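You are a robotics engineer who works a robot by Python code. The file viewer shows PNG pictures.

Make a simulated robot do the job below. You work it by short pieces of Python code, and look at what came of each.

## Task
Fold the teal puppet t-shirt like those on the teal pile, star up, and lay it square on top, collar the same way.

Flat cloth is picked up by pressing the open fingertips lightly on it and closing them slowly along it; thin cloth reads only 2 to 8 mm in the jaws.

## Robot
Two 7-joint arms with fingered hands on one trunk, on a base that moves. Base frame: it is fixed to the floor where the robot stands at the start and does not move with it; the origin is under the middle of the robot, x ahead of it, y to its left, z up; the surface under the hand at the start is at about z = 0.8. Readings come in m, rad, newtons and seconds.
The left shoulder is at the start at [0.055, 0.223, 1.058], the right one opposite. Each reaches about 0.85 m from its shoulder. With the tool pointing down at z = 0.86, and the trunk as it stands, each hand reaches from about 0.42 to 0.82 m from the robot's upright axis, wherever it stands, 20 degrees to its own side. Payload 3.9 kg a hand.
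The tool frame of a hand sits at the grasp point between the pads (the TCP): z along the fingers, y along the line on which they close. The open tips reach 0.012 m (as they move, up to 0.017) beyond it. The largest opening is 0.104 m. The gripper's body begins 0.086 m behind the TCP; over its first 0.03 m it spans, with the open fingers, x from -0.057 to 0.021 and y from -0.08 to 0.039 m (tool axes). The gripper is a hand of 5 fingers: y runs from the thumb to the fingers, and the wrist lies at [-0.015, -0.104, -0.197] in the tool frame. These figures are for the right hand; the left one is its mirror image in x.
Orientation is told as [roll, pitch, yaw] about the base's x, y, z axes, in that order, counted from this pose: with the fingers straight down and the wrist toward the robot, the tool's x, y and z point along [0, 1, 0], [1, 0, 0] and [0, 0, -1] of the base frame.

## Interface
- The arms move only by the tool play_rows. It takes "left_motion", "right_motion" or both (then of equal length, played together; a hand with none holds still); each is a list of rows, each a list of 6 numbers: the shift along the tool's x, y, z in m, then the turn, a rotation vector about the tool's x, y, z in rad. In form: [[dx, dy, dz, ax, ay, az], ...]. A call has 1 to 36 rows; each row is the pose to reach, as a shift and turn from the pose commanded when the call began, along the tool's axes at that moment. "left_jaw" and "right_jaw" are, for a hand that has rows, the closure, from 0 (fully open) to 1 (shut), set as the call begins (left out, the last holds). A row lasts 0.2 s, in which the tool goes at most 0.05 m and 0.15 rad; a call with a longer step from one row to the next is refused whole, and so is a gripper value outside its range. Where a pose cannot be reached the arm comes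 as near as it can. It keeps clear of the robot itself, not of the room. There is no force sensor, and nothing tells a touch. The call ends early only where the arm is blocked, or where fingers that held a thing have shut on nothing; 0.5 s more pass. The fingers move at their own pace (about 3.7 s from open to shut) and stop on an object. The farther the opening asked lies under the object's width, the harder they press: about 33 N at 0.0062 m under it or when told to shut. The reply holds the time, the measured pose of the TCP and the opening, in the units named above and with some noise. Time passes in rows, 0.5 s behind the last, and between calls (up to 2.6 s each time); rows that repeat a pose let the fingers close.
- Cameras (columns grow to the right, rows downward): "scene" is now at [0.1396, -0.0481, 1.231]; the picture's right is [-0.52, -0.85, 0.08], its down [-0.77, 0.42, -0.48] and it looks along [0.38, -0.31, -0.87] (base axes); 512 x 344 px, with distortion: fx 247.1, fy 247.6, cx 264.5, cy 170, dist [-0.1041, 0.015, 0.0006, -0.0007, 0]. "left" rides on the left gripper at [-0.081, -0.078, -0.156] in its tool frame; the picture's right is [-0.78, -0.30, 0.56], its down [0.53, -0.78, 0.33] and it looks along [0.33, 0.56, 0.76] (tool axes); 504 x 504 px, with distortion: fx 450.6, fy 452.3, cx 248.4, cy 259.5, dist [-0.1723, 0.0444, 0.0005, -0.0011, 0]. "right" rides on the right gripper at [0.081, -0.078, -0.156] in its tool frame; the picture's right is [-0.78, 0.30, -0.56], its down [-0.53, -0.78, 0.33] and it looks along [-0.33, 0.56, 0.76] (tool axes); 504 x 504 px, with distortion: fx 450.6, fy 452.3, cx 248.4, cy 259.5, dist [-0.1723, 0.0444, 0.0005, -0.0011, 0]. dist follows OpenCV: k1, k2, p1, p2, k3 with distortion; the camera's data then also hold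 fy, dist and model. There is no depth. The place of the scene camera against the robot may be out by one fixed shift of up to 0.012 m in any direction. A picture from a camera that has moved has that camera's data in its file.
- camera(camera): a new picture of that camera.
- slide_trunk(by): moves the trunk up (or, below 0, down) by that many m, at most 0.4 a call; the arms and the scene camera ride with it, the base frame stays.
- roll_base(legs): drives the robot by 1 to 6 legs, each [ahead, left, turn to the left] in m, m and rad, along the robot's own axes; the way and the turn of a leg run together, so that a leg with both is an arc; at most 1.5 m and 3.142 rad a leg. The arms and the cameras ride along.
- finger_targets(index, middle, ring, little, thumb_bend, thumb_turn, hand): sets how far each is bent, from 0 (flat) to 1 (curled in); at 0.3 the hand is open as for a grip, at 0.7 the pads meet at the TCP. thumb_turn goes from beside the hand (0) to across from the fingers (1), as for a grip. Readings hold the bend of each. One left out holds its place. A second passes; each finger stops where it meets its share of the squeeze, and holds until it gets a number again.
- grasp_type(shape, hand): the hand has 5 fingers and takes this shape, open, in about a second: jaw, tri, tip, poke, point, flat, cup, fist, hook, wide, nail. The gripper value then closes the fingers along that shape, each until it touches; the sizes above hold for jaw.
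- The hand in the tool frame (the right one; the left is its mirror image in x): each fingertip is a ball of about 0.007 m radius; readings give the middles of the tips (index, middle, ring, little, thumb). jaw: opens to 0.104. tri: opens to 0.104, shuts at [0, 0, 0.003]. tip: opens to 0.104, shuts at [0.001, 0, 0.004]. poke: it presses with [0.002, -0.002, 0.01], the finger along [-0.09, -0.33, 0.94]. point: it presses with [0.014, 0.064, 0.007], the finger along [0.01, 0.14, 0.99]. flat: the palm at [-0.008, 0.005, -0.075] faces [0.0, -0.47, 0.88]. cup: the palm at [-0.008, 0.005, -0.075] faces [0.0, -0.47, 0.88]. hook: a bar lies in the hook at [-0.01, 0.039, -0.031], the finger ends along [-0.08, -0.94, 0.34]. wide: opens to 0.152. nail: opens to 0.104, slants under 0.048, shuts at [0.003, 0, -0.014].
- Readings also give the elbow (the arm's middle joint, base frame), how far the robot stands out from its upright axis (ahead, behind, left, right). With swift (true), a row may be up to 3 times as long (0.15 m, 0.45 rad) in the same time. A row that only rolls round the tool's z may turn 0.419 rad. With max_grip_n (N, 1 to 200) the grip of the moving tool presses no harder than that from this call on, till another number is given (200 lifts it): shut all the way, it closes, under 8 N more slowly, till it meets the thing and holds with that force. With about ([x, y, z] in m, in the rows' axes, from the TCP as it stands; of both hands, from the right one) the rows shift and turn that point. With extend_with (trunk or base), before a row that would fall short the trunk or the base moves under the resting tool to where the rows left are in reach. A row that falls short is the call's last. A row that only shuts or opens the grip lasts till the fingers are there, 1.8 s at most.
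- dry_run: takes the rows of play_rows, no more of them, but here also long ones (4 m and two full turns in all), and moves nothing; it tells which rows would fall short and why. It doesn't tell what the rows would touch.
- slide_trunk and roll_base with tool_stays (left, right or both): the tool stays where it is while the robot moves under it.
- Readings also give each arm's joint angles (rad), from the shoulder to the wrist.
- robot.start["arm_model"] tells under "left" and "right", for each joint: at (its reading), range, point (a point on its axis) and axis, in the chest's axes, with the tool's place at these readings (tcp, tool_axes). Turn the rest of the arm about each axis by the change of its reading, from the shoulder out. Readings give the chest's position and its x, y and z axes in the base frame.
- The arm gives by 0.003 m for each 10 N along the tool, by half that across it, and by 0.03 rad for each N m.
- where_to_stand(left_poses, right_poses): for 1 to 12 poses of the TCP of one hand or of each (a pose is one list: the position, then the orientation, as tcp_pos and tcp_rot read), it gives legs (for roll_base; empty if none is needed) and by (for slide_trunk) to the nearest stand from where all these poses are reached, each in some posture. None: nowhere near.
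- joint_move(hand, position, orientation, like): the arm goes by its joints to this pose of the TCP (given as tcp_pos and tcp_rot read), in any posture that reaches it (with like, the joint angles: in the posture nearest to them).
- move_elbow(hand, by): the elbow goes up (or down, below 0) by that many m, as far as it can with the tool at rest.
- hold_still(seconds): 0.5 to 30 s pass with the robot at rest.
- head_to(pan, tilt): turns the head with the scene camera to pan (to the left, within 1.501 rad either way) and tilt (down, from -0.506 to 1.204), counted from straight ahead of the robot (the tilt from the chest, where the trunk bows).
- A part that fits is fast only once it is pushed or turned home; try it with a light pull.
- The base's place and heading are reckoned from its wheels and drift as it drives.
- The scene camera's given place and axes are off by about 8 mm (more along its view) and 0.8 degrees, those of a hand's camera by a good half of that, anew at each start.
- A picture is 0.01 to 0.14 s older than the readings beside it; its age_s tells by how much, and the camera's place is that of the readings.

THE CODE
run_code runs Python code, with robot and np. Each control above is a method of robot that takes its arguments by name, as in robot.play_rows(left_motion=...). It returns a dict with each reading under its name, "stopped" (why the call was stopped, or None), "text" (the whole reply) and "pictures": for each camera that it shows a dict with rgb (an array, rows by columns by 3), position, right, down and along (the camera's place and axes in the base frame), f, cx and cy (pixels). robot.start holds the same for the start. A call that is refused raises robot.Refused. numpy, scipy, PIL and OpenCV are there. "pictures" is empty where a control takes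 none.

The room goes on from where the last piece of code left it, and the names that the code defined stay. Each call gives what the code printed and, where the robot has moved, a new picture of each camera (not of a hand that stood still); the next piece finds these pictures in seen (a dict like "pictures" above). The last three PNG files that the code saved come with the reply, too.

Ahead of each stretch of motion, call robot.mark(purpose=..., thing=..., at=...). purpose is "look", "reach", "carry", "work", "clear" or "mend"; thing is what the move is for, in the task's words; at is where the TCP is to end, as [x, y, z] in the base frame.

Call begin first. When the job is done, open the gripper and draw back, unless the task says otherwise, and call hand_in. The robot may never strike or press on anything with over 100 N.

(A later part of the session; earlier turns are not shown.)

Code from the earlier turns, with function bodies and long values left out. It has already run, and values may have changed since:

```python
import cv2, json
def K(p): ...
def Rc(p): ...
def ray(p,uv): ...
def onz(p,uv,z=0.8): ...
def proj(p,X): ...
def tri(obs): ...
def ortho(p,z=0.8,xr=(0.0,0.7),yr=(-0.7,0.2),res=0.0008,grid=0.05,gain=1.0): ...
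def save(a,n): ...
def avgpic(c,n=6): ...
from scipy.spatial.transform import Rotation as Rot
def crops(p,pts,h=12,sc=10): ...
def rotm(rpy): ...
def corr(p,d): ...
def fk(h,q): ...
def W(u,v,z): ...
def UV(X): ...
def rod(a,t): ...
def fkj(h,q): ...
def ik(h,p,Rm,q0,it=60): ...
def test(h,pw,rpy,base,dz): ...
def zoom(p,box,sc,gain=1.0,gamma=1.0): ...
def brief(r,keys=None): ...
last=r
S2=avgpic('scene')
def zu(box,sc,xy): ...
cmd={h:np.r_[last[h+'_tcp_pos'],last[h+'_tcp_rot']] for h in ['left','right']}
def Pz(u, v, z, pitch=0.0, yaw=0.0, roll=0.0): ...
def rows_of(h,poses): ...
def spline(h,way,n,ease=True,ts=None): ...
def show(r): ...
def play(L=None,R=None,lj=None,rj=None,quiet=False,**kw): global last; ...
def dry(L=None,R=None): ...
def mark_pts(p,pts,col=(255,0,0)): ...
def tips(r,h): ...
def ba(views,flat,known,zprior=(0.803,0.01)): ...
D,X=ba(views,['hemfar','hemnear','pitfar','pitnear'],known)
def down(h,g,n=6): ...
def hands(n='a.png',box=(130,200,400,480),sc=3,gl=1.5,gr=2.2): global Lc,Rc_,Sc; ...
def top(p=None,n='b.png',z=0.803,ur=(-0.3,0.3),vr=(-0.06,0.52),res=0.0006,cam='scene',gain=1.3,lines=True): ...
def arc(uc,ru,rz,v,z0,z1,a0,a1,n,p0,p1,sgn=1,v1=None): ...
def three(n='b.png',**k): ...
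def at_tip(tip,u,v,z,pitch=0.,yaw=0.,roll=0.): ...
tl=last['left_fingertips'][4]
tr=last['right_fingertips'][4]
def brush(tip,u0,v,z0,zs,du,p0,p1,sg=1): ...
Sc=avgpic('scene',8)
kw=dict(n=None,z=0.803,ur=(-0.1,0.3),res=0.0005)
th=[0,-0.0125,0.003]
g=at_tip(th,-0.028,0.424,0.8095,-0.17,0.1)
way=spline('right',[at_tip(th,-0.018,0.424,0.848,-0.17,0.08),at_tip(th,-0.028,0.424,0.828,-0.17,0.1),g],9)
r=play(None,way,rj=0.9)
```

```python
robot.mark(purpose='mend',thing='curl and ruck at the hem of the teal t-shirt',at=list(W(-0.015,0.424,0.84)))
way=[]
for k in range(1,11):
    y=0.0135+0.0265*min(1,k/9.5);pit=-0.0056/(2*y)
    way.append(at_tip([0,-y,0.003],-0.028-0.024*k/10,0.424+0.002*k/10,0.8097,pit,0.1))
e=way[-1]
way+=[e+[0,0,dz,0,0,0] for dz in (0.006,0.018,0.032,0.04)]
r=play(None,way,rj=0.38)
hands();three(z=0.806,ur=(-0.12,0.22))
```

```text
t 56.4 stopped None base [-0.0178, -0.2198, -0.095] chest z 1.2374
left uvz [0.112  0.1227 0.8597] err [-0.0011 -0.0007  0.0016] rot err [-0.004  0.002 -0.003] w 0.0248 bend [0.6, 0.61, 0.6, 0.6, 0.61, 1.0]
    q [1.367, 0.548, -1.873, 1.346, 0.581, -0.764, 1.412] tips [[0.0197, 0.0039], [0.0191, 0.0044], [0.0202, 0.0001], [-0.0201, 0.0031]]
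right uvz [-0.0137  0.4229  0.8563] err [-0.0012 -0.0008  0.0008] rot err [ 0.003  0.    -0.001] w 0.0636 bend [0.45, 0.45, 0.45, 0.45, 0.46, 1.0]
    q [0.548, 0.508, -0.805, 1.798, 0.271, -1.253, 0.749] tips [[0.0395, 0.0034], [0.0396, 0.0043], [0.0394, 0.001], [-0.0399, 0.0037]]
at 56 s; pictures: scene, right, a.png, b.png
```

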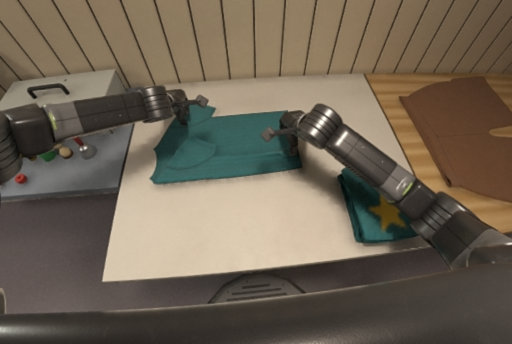

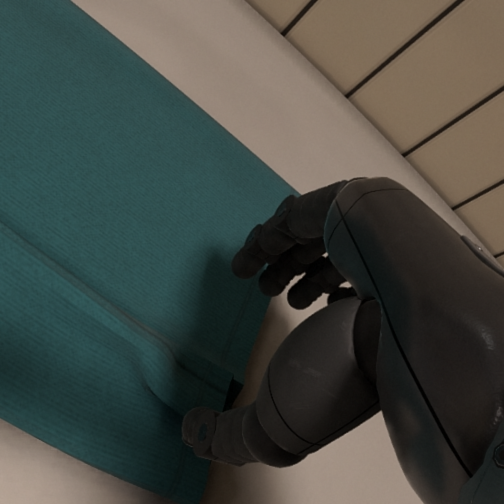

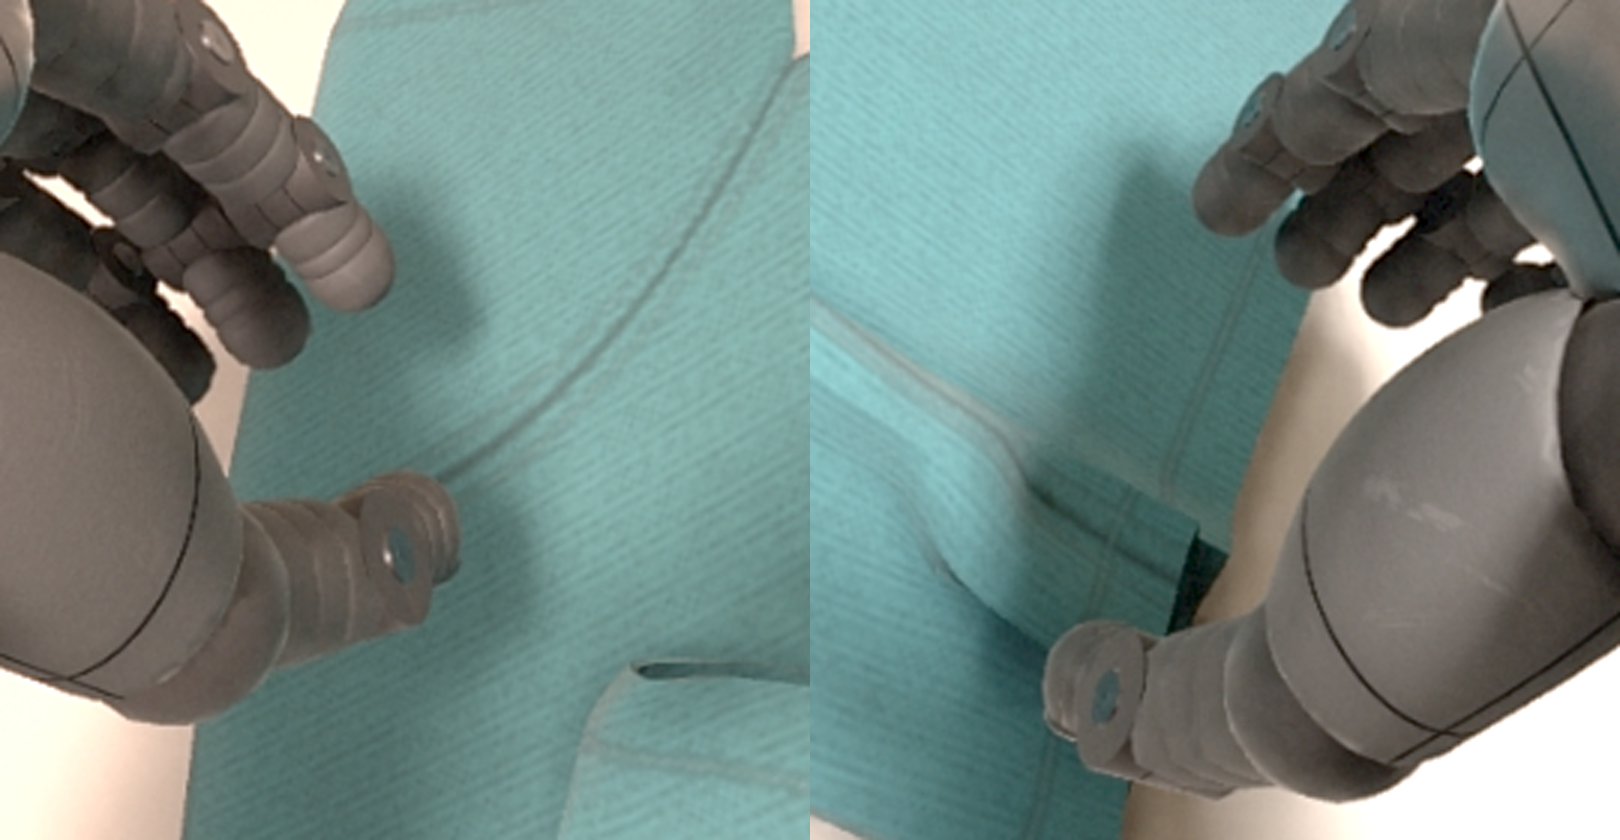

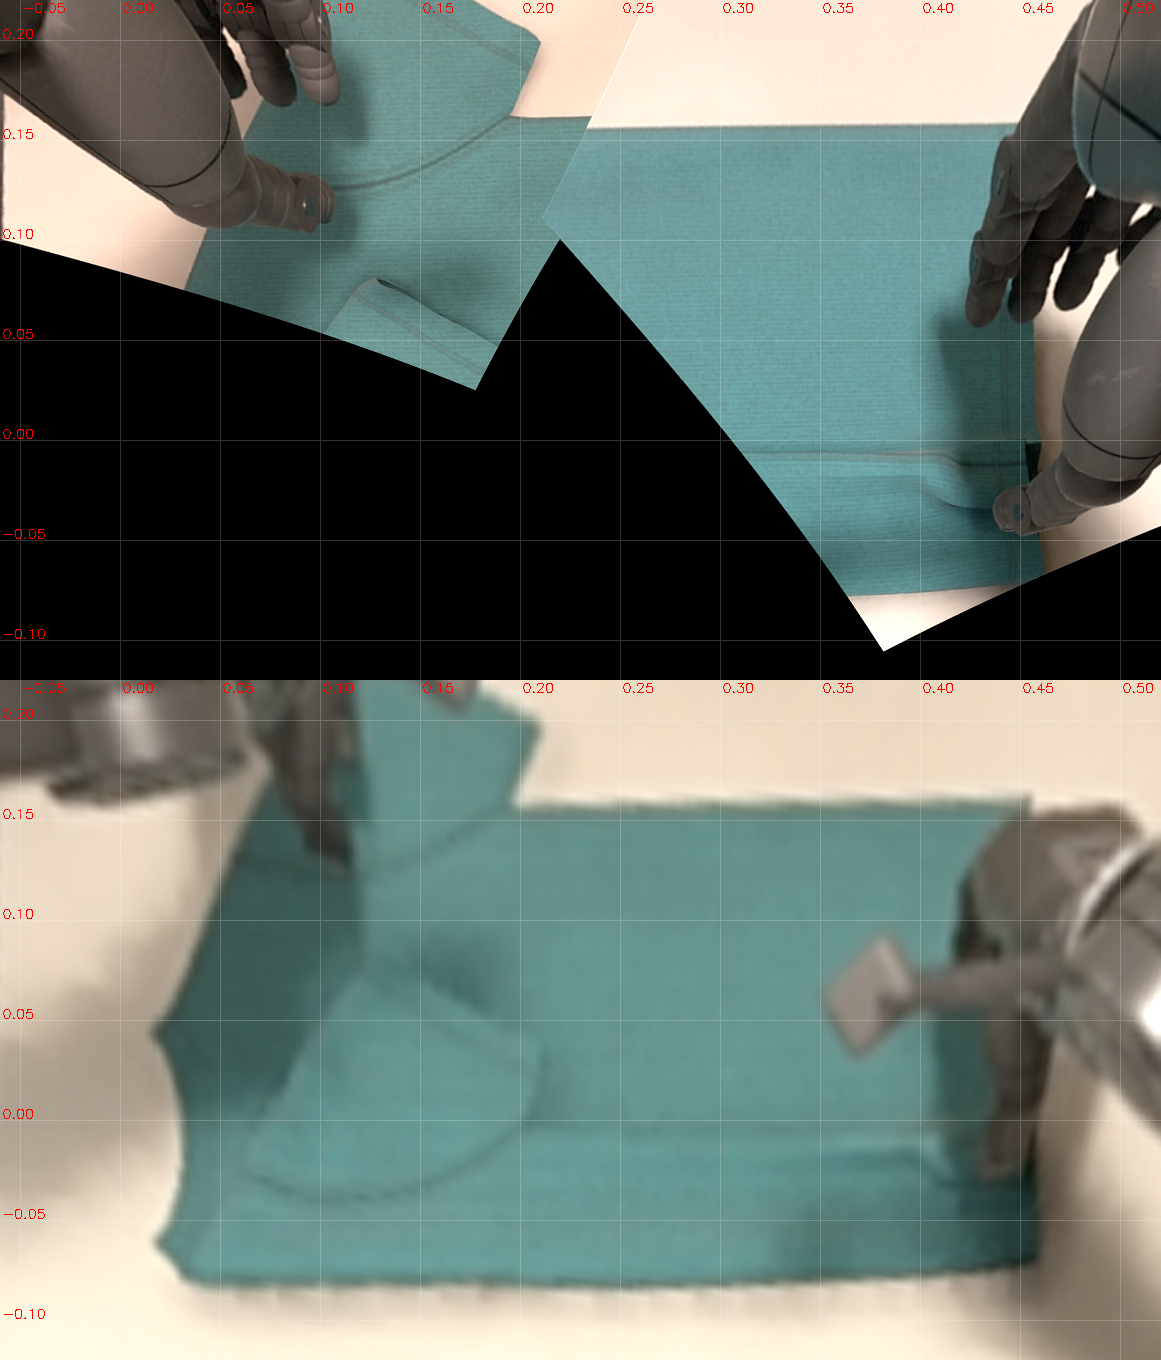

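```python
Rc_=avgpic('right',8)
save(zoom(Rc_,(60,290,300,504),5,2.6,0.7),'a.png')
top(Rc_,'b.png',z=0.806,ur=(-0.1,0.18),vr=(0.25,0.5),res=0.00025,cam='right',gain=2.2);
```

```text
at 56 s; pictures: a.png, b.png
```

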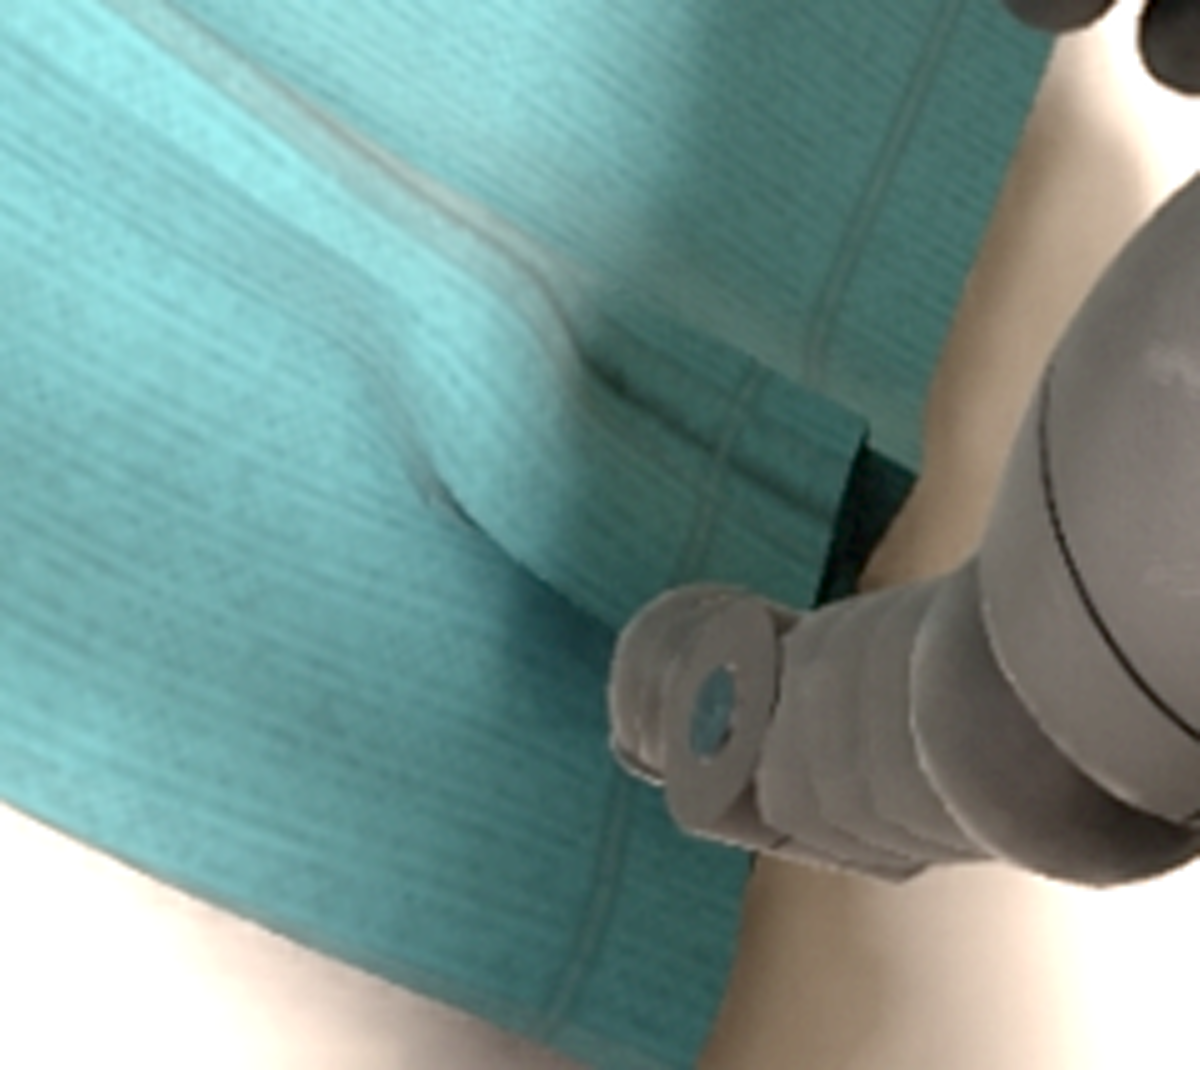

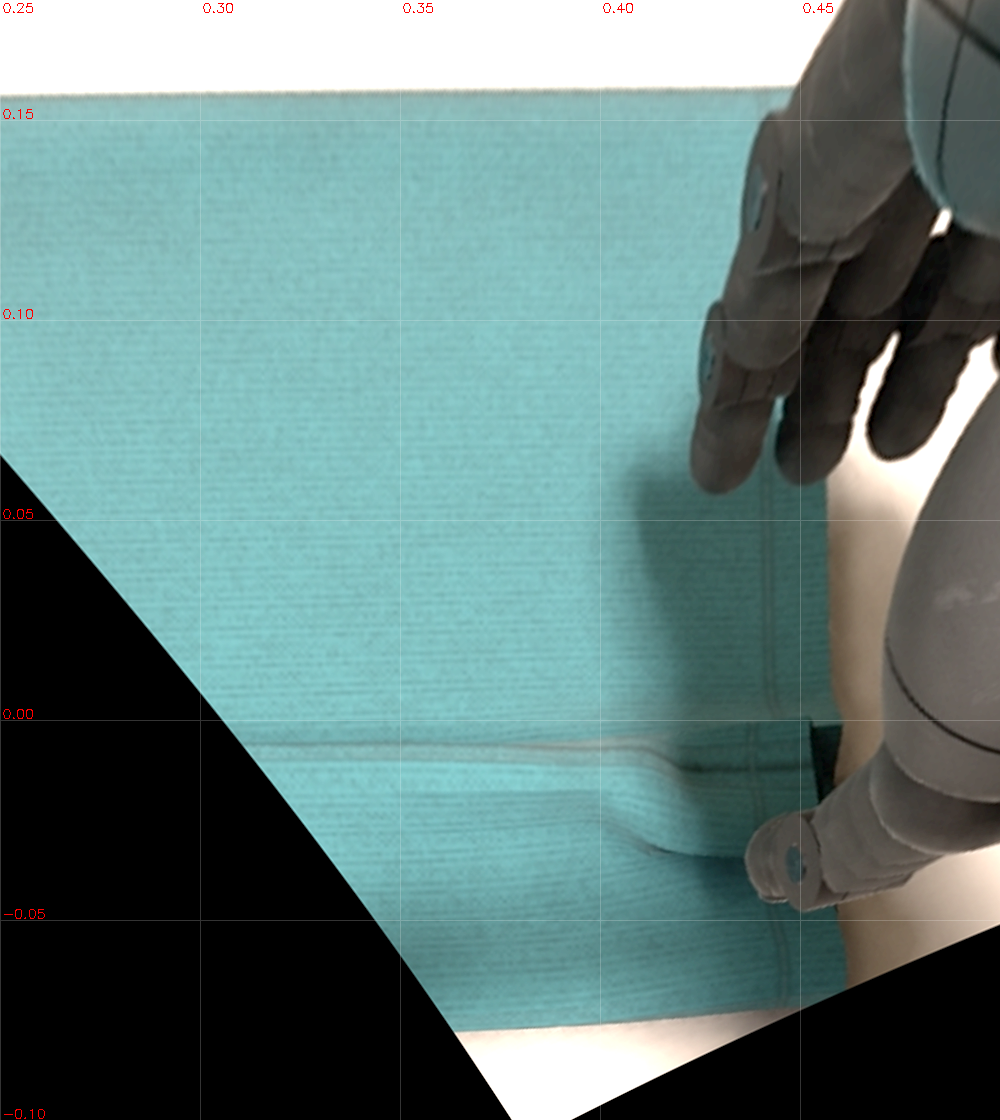

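```python
def chest(dz,base):
    # dz from the start height; bow and offset interpolated between the two readings
    f=dz/0.17;pit=0.1592+(0.0084-0.1592)*f
    cp=np.array([0.0165+(-0.0272-0.0165)*f,0.001,1.0635+0.1735*f]);B=Rot.from_euler('z',base[2]).as_matrix()
    return B@cp+[base[0],base[1],0],B@Rot.from_euler('y',pit).as_matrix()
def test(h,p,base,dz,q0=None,full=False):
    cp,ca=chest(dz,base)
    q,e,mg,P=ik(h,ca.T@(p[:3]-cp),ca.T@rotm(p[3:]),q0 if q0 is not None else last[h+'_joint angles'])
    if full: return q,e,mg,(ca@P.T).T+cp
    return ('%5.2f/%d'%(mg.min(),mg.argmin()) if e<0.003 else ' X%.3f'%e)
base=last['robot x, y, heading']
poses=[('left',Pz(0.232,0.135,0.812)),('left',Pz(0.232,0.135,0.85)),('left',Pz(0.09,0.135,0.93,-0.4)),('left',Pz(-0.03,0.135,0.83,-0.7)),('left',Pz(-0.1,0.135,0.83,0.1)),('right',Pz(0.145,0.425,0.812)),('right',Pz(0.05,0.425,0.825,-0.7))]
for dz in [0.17,0.13,0.1,0.07,0.04]: print(dz,[test(h,p,base,dz) for h,p in poses])
print(UV(onz(corr(Lc,D['left']),[(0,0)],0.8)))
top(Lc,'a.png',z=0.804,ur=(0.02,0.28),vr=(0.0,0.27),res=0.0003,cam='left');
```

```text
0.17 [' X0.064', ' X0.042', ' 0.84/3', ' 0.70/3', ' 0.52/3', ' 0.60/1', ' 0.73/1']
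0.13 [' X0.026', ' X0.006', ' 0.73/3', ' 0.54/3', ' 0.41/3', ' 0.67/1', ' 0.79/1']
0.1 [' 0.19/3', ' 0.43/3', ' 0.67/3', ' 0.43/3', ' 0.33/3', ' 0.72/1', ' 0.71/3']
0.07 [' 0.53/3', ' 0.62/3', ' 0.61/3', ' 0.33/3', ' 0.27/3', ' 0.76/1', ' 0.61/3']
0.04 [' 0.65/1', ' 0.67/1', ' 0.57/3', ' 0.23/3', ' 0.21/3', ' 0.74/5', ' 0.51/3']
[[ 8.0732 -2.8201  0.8   ]]
at 56 s; pictures: a.png
```

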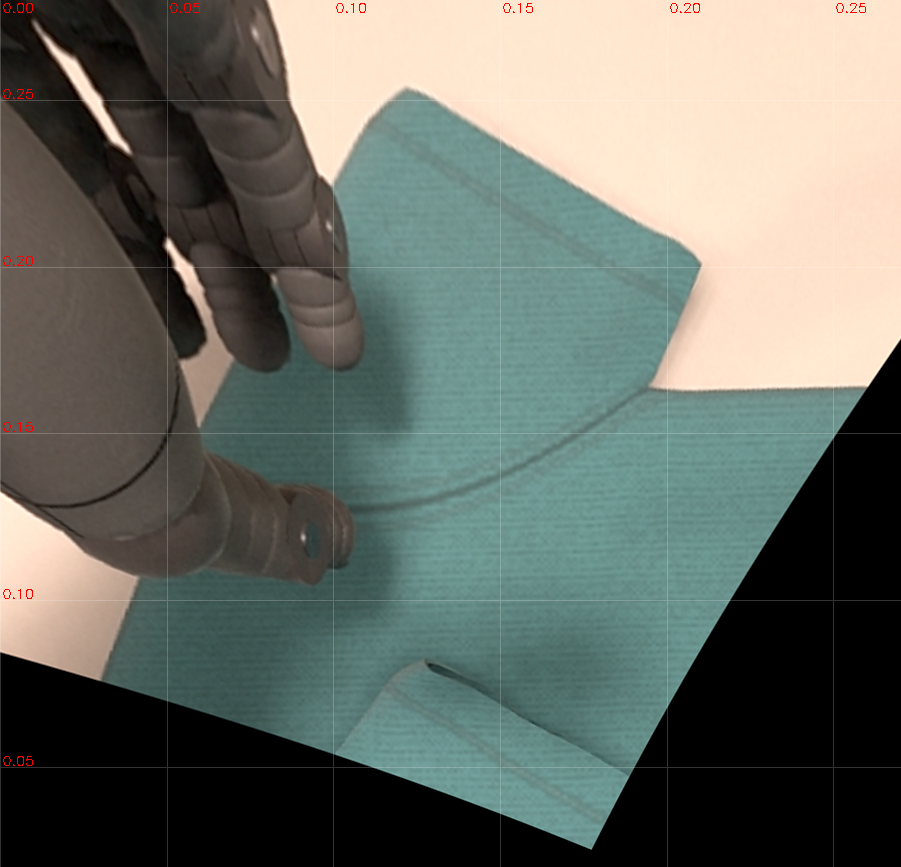

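```python
def sync():
    for h in cmd: cmd[h]=np.r_[last[h+'_tcp_pos'],last[h+'_tcp_rot']]-np.array([-0.0006,-0.0007,0.001,0,0,-0.002])
gl=Pz(0.2175,0.135,0.835,-0.025);gr=Pz(0.139,0.425,0.835,-0.025)
robot.mark(purpose='reach',thing='far sleeve and hem corner of the teal t-shirt',at=list(gl[:3]))
last=robot.slide_trunk(by=-0.08,tool_stays='both');show(last);sync()
r=play(spline('left',[Pz(0.19,0.132,0.857,-0.06),gl],8),spline('right',[Pz(0.1,0.425,0.855,-0.04),gr],8),lj=0.7,rj=0.77)
hands()
def marks(o,pts,ur,vr,res):
    for u,v,_ in UV(pts): cv2.circle(o,(int((v-vr[0])/res),int((ur[1]-u)/res)),int(0.007/res),(255,0,0),1)
    return o
k=dict(ur=(0.08,0.28),res=0.0003)
a=marks(top(Lc,None,z=0.802,vr=(0.05,0.23),cam='left',**k),tips(r,'left'),vr=(0.05,0.23),**k)
b=marks(top(Rc_,None,z=0.802,vr=(0.32,0.5),cam='right',gain=2,**k),tips(r,'right'),vr=(0.32,0.5),**k)
save(np.hstack([a,b]),'b.png')
```

```text
t 58.3 stopped None base [-0.0178, -0.2198, -0.095] chest z 1.1559
left uvz [0.112  0.1226 0.8601] err [-0.0011 -0.0006  0.002 ] rot err [-0.002  0.002 -0.001] w 0.0248 bend [0.6, 0.61, 0.6, 0.6, 0.61, 1.0]
    q [1.564, 0.641, -1.84, 1.548, 0.712, -0.904, 1.337] tips [[0.0197, 0.0039], [0.0191, 0.0044], [0.0202, 0.0001], [-0.0201, 0.0031]]
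right uvz [-0.0131  0.4232  0.858 ] err [-0.0006 -0.0012  0.0025] rot err [ 0.003 -0.002 -0.003] w 0.0636 bend [0.45, 0.45, 0.45, 0.45, 0.46, 1.0]
    q [0.693, 0.527, -0.742, 1.977, 0.375, -1.494, 0.742] tips [[0.0395, 0.0034], [0.0396, 0.0043], [0.0394, 0.001], [-0.0399, 0.0037]]
t 60.5 stopped None base [-0.0178, -0.2198, -0.095] chest z 1.1567
left uvz [0.2172 0.1359 0.8357] err [-0.0004 -0.0008  0.0007] rot err [ 0.003 -0.001  0.003] w 0.0301 bend [0.58, 0.58, 0.58, 0.58, 0.59, 1.0]
    q [1.48, 0.246, -1.756, 0.695, 1.218, -0.75, 0.698] tips [[0.0236, 0.0033], [0.0214, 0.0041], [0.0232, 0.0], [-0.0225, 0.0031]]
right uvz [0.1381 0.4253 0.8347] err [-0.0009 -0.0002 -0.0003] rot err [-0.002 -0.003  0.004] w 0.0239 bend [0.61, 0.61, 0.6, 0.61, 0.61, 1.0]
    q [0.96, 0.269, -0.742, 1.237, 0.382, -1.246, 0.572] tips [[0.0188, 0.0045], [0.0185, 0.0041], [0.0202, 0.001], [-0.0199, 0.0029]]
at 61 s; pictures: scene, right, left, a.png, b.png
```

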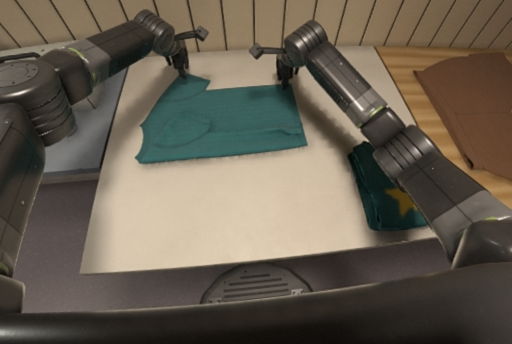

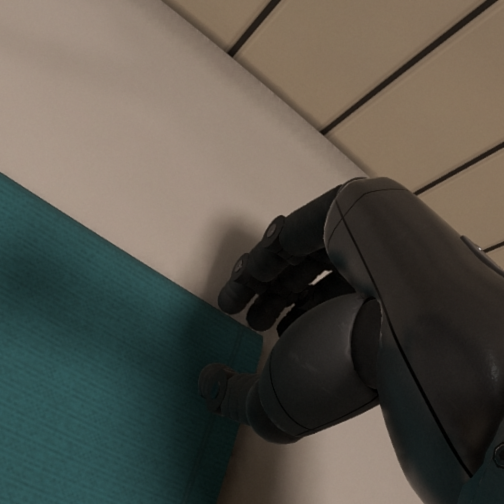

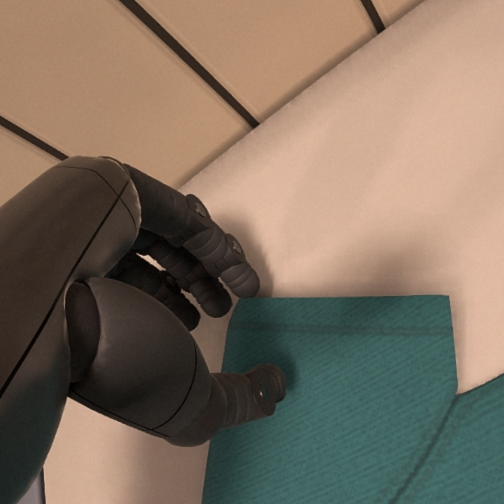

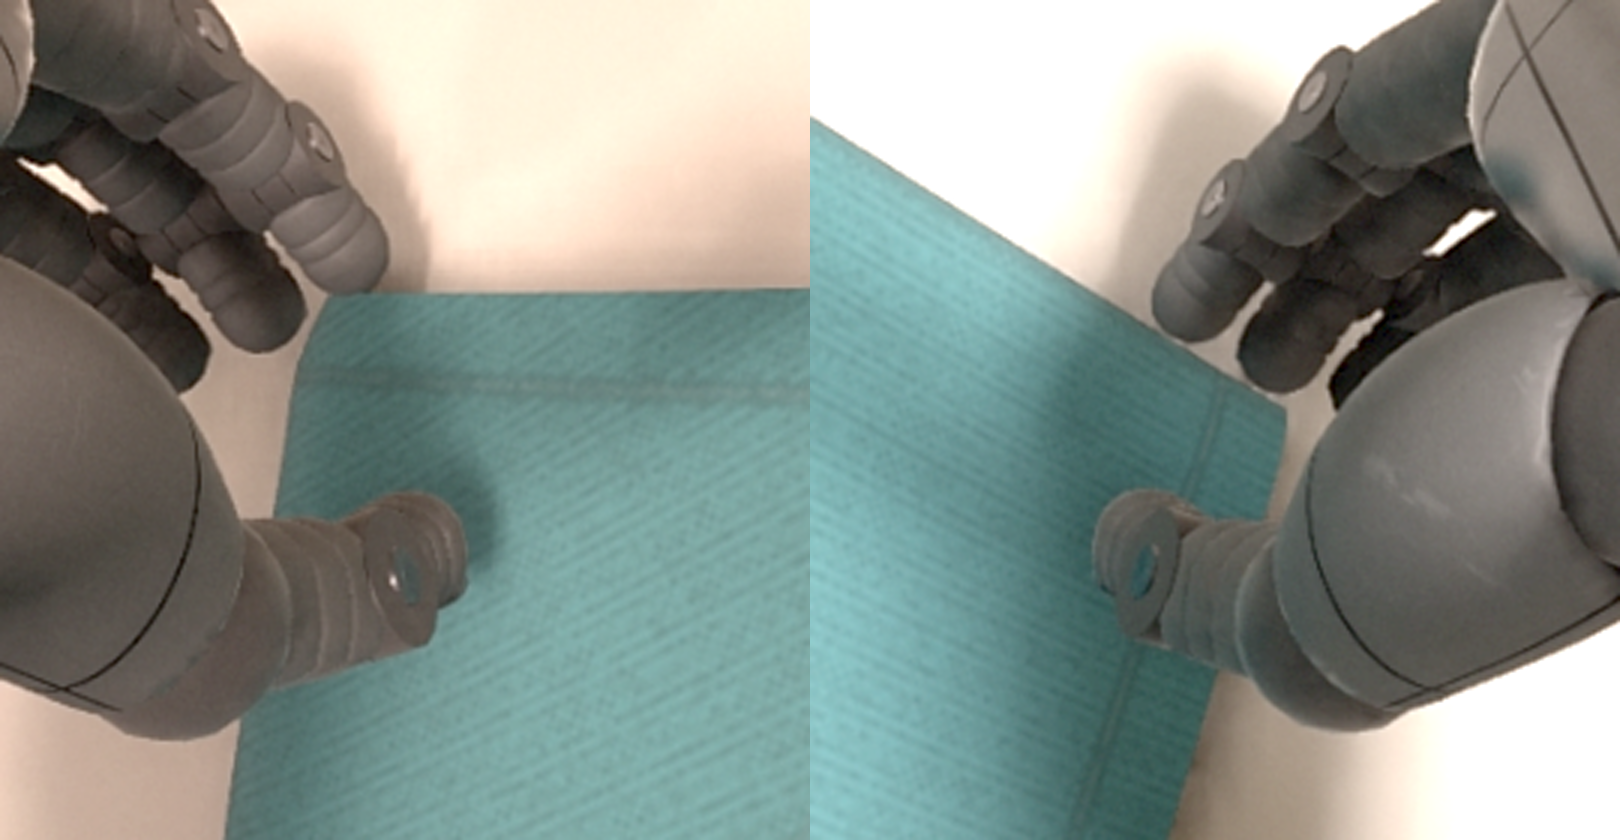

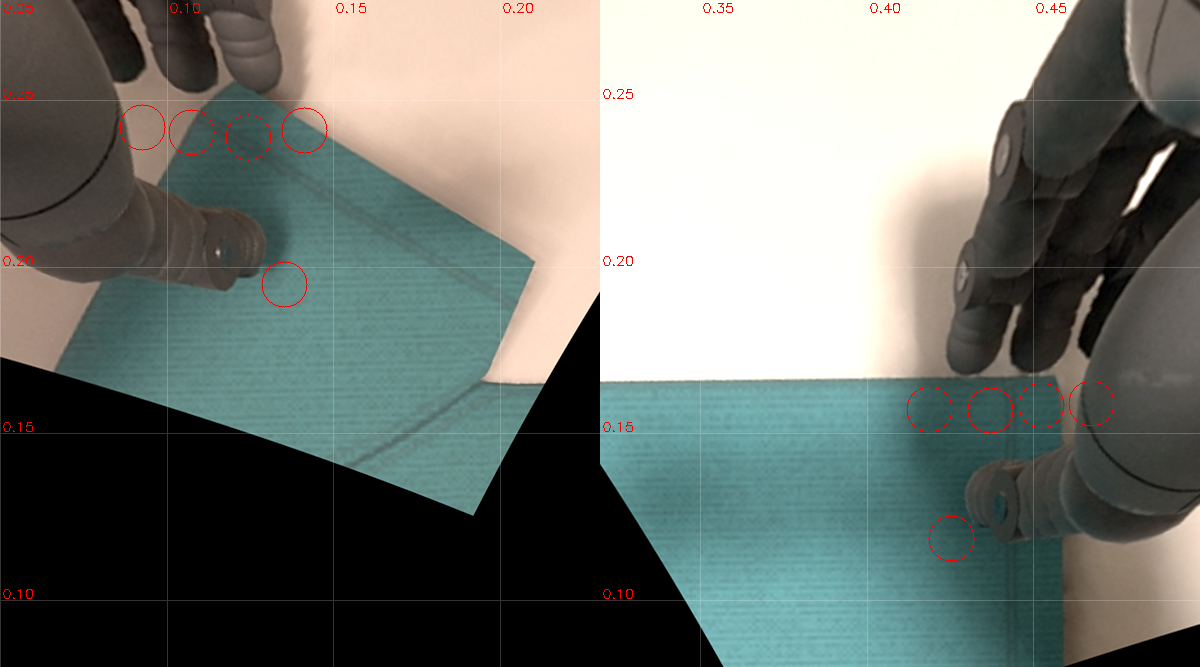

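```python
gl=Pz(0.2165,0.134,0.8103,-0.025);gr=Pz(0.1435,0.425,0.8115,-0.025)
r=play(down('left',gl,4),down('right',gr,4))
robot.mark(purpose='work',thing='pinch the far side of the teal t-shirt',at=list(W(0.203,0.134,0.81)))
Lw=[Pz(0.2165-0.013*min(1,(i+1)/5),0.134,0.8103,-0.025) for i in range(7)]
Rw=[Pz(0.1435-0.009*min(1,(i+1)/4),0.425,0.8115,-0.025) for i in range(7)]
r=play(Lw,Rw,lj=1,rj=1)
hands();top(ur=(-0.12,0.28));
```

```text
t 61.6 stopped None base [-0.0178, -0.2198, -0.095] chest z 1.1569
left uvz [0.2161 0.135  0.8138] err [-0.0004 -0.001   0.0035] rot err [ 0.003 -0.005  0.003] w 0.0307 bend [0.58, 0.58, 0.58, 0.58, 0.59, 1.0]
    q [1.435, 0.22, -1.745, 0.637, 1.211, -0.712, 0.679] tips [[0.0236, 0.0033], [0.0214, 0.0041], [0.0232, 0.0], [-0.0225, 0.0031]]
right uvz [0.1427 0.4257 0.8138] err [-0.0009 -0.0007  0.0023] rot err [-0.    -0.005  0.004] w 0.0243 bend [0.61, 0.61, 0.6, 0.61, 0.6, 1.0]
    q [0.946, 0.251, -0.747, 1.171, 0.368, -1.182, 0.564] tips [[0.0188, 0.0045], [0.0185, 0.0041], [0.0202, 0.001], [-0.0199, 0.0029]]
t 63.5 stopped None base [-0.0177, -0.2198, -0.095] chest z 1.1568
left uvz [0.2044 0.1351 0.8143] err [ 0.0008 -0.0012  0.004 ] rot err [ 0.004 -0.008  0.003] w 0.0 bend [0.7, 0.71, 0.72, 0.72, 0.7, 1.0]
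    q [1.449, 0.281, -1.77, 0.773, 1.141, -0.728, 0.791] tips [[0.0039, 0.0038], [0.0021, 0.005], [0.0003, 0.0014], [-0.0103, 0.0039]]
right uvz [0.1342 0.4248 0.8139] err [-0.0003  0.0002  0.0024] rot err [-0.    -0.005  0.006] w 0.0 bend [0.7, 0.71, 0.72, 0.72, 0.69, 1.0]
    q [0.925, 0.267, -0.747, 1.223, 0.361, -1.203, 0.579] tips [[0.0026, 0.0041], [0.0013, 0.0037], [0.0002, 0.0011], [-0.0097, 0.0028]]
at 72 s; pictures: scene, right, left, a.png, b.png
```

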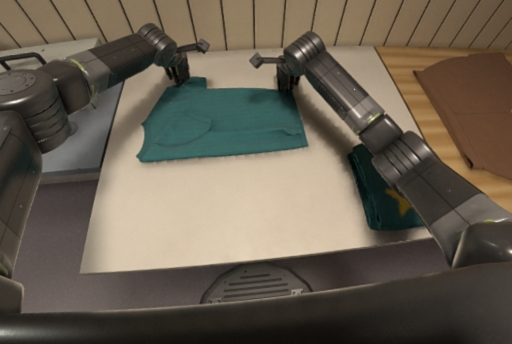

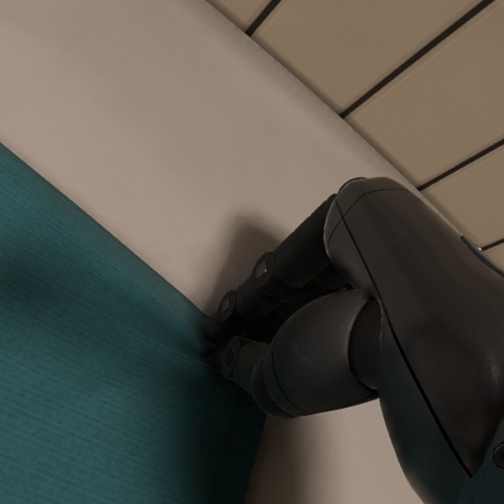

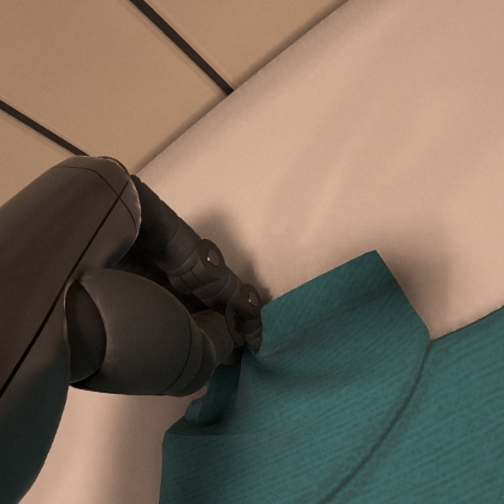

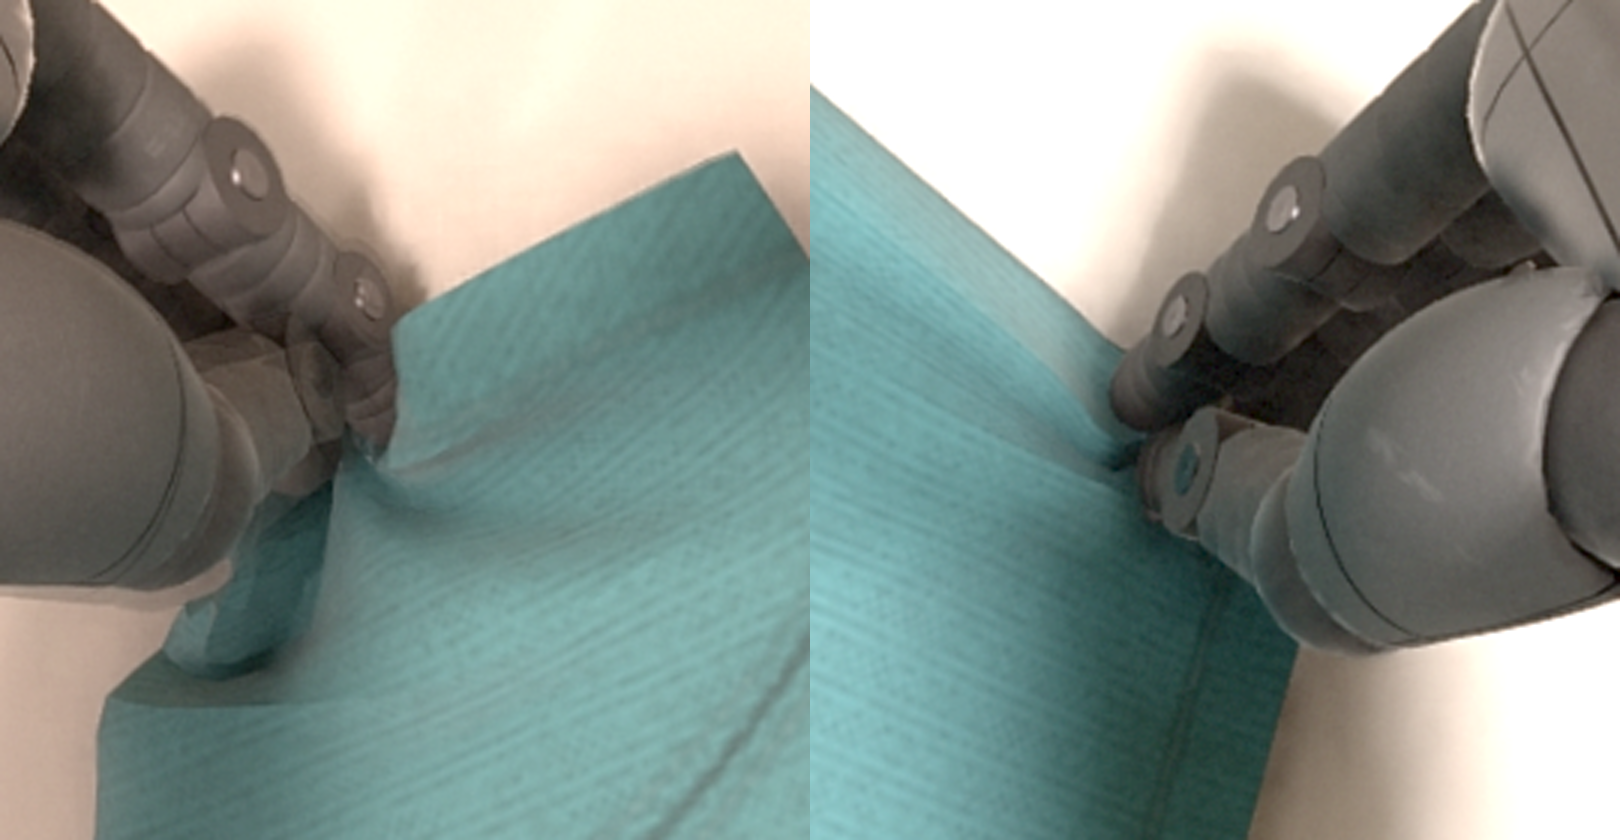

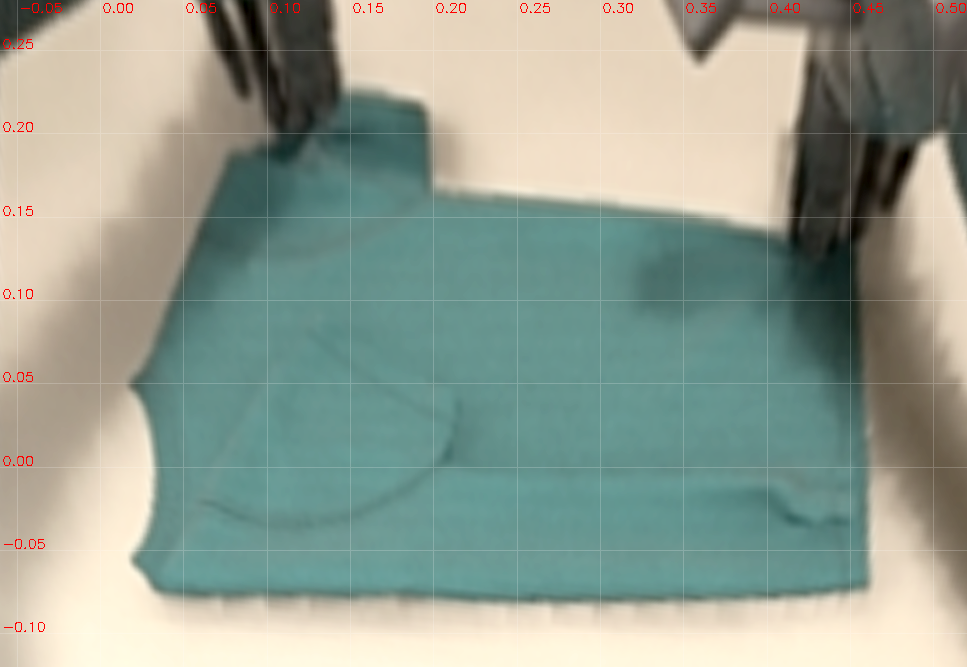

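```python
robot.mark(purpose='work',thing='fold the far side of the teal t-shirt over',at=list(W(-0.005,0.134,0.83)))
Lw=arc(0.097,0.107,0.088,0.134,0.813,0.826,0,np.pi*0.5,8,-0.025,-0.75,sgn=-1)
Rw=arc(0.094,0.04,0.03,0.425,0.813,0.824,0,np.pi*0.5,8,-0.025,-0.75,sgn=-1)
r=play(Lw,Rw)
print(r['left_fingertips'])
hands();top(ur=(-0.12,0.28));
```

```text
STOPPED t: 75.3
left_tcp_pos: [0.6173, -0.1187, 0.9061]
left_tcp_rot: [0.0, -0.361, -0.084]
left_gripper_width: 0.0
left_shape: jaw
left_bend: [0.71, 0.71, 0.71, 0.71, 0.75, 1.0]
left_fingertips: [[-0.0101, -0.0002, 0.0029], [0.0119, 0.0011, 0.0045], [0.0284, 0.0046, 0.0014], [0.0439, 0.006, -0.0123], [0.0015, 0.0062, -0.0013]]
left_joint angles: [1.578, 0.686, -1.815, 1.717, 0.422, -1.0, 1.536]
left_elbow: [0.311, 0.166, 1.136]
right_tcp_pos: [0.5813, -0.4078, 0.8482]
right_tcp_rot: [-0.005, -0.353, -0.08]
right_gripper_width: 0.0
right_shape: jaw
right_bend: [0.7, 0.7, 0.72, 0.72, 0.72, 1.0]
right_fingertips: [[0.0073, 0.0026, 0.0041], [-0.0117, 0.0023, 0.0065], [-0.0279, 0.0002, 0.0011], [-0.0418, 0.0019, -0.0118], [-0.0022, -0.0054, 0.003]]
right_joint angles: [0.728, 0.412, -0.764, 1.655, 0.065, -1.131, 0.808]
right_elbow: [0.175, -0.581, 0.924]
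left joints allow a turn about the tool's z of: [0.873, -2.618]
right joints allow a turn about the tool's z of: [2.793, -2.967]
trunk travel left (down, up): [-0.27, 0.121]
robot x, y, heading: [-0.0178, -0.2198, -0.095]
stands out: [0.65, 0.38, 0.49, 0.42]
chest position: [-0.0311, -0.2169, 1.1552]
chest axes: [[0.9938, -0.0958, -0.0558], [0.0959, 0.9954, -0.0009], [0.0556, -0.0044, 0.9984]]
head pan, tilt: [-0.099, 1.002]
stopped in row 8 (right hand): the arm was blocked; the commanded pose is now the measured one
t 75.3 stopped stopped in row 8 (right hand): the arm was blocked; the commanded pose is now the measured one base [-0.0178, -0.2198, -0.095] chest z 1.1552
left uvz [0.1114 0.1342 0.9061] err [ 0.0143 -0.0014 -0.0014] rot err [-0.      0.0265 -0.001 ] w 0.0 bend [0.71, 0.71, 0.71, 0.71, 0.75, 1.0]
    q [1.578, 0.686, -1.815, 1.717, 0.422, -1.0, 1.536] tips [[-0.0002, 0.0029], [0.0011, 0.0045], [0.0046, 0.0014], [0.0062, -0.0013]]
right uvz [0.0995 0.4253 0.8482] err [ 0.0055 -0.0008 -0.0003] rot err [-0.005   0.0345  0.003 ] w 0.0 bend [0.7, 0.7, 0.72, 0.72, 0.72, 1.0]
    q [0.728, 0.412, -0.764, 1.655, 0.065, -1.131, 0.808] tips [[0.0026, 0.0041], [0.0023, 0.0065], [0.0002, 0.0011], [-0.0054, 0.003]]
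[[-0.0101, -0.0002, 0.0029], [0.0119, 0.0011, 0.0045], [0.0284, 0.0046, 0.0014], [0.0439, 0.006, -0.0123], [0.0015, 0.0062, -0.0013]]
at 75 s; pictures: scene, right, left, a.png, b.png
```

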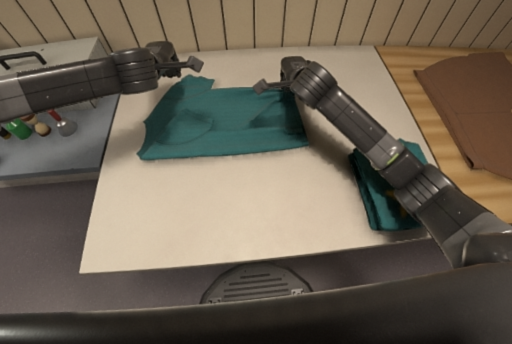

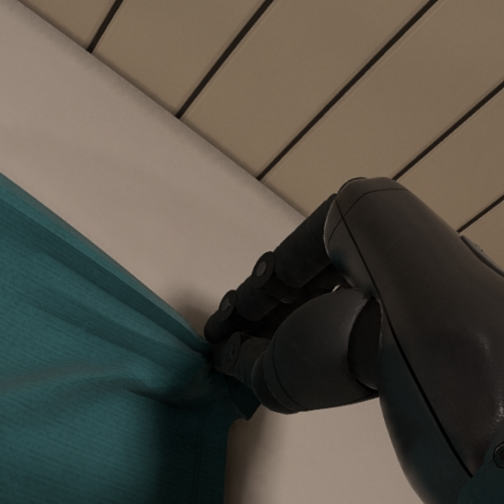

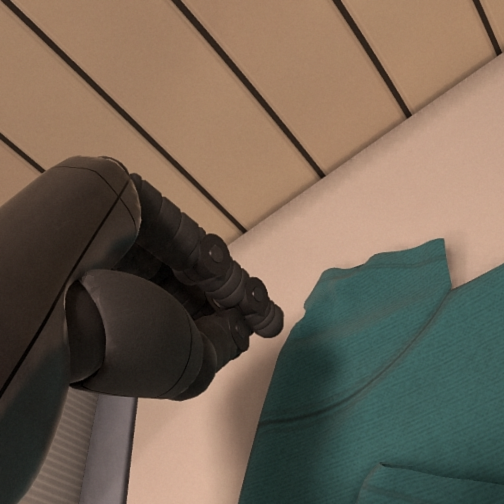

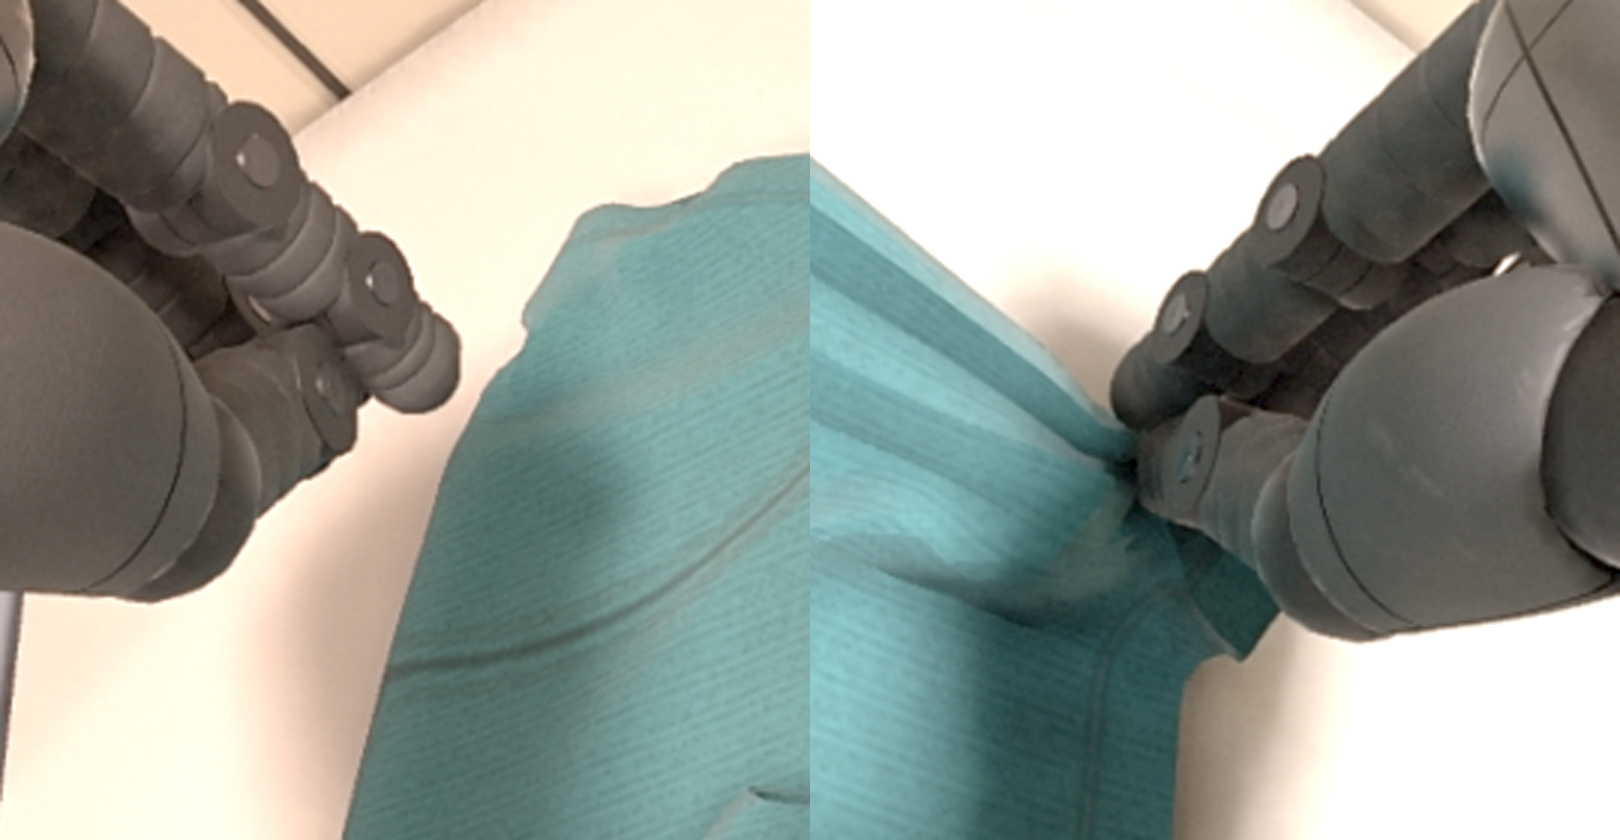

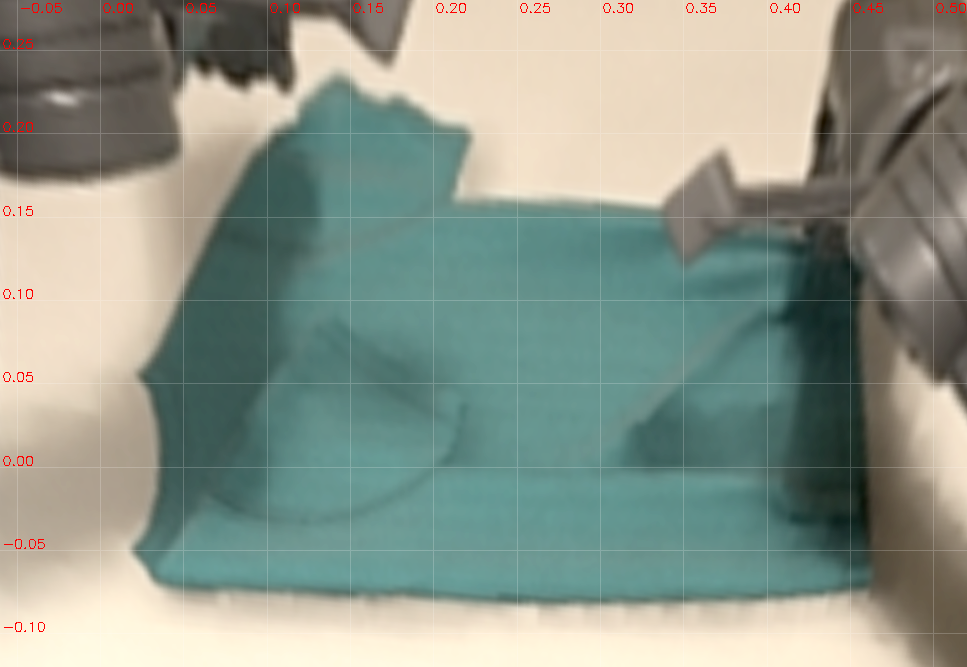

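```python
for h in cmd: cmd[h]=np.r_[last[h+'_tcp_pos'],last[h+'_tcp_rot']]
robot.mark(purpose='mend',thing='right elbow clear of the teal pile',at=list(cmd['right'][:3]))
last=robot.move_elbow(hand='right',by=0.15);show(last);print(last['right_elbow'],last['left_elbow'])
hands()
S4=avgpic('scene',8)
k=dict(n=None,z=0.855,ur=(-0.36,-0.05),vr=(0.48,0.78),res=0.0005,gain=1.8)
save(np.hstack([top(S2,**k),top(S4,**k)]),'b.png')
```

```text
t 77.2 stopped None base [-0.0178, -0.2198, -0.095] chest z 1.1544
left uvz [0.1116 0.1351 0.9064] err [ 0.0001 -0.0009  0.0003] rot err [0. 0. 0.] w 0.0 bend [0.7, 0.72, 0.71, 0.71, 0.75, 1.0]
    q [1.581, 0.686, -1.815, 1.721, 0.426, -1.004, 1.534] tips [[0.002, 0.0048], [-0.0003, 0.0027], [0.0046, 0.0014], [0.0047, -0.0036]]
right uvz [0.0997 0.4258 0.8482] err [ 0.0002 -0.0005  0.    ] rot err [ 0.001  0.001 -0.002] w 0.0 bend [0.7, 0.7, 0.72, 0.72, 0.73, 1.0]
    q [1.353, 0.62, -1.677, 1.66, 0.274, -1.025, 1.508] tips [[0.0026, 0.0041], [0.0023, 0.0065], [0.0004, 0.0002], [-0.0054, 0.003]]
[0.235, -0.642, 1.075] [0.311, 0.167, 1.136]
at 77 s; pictures: scene, a.png, b.png
```

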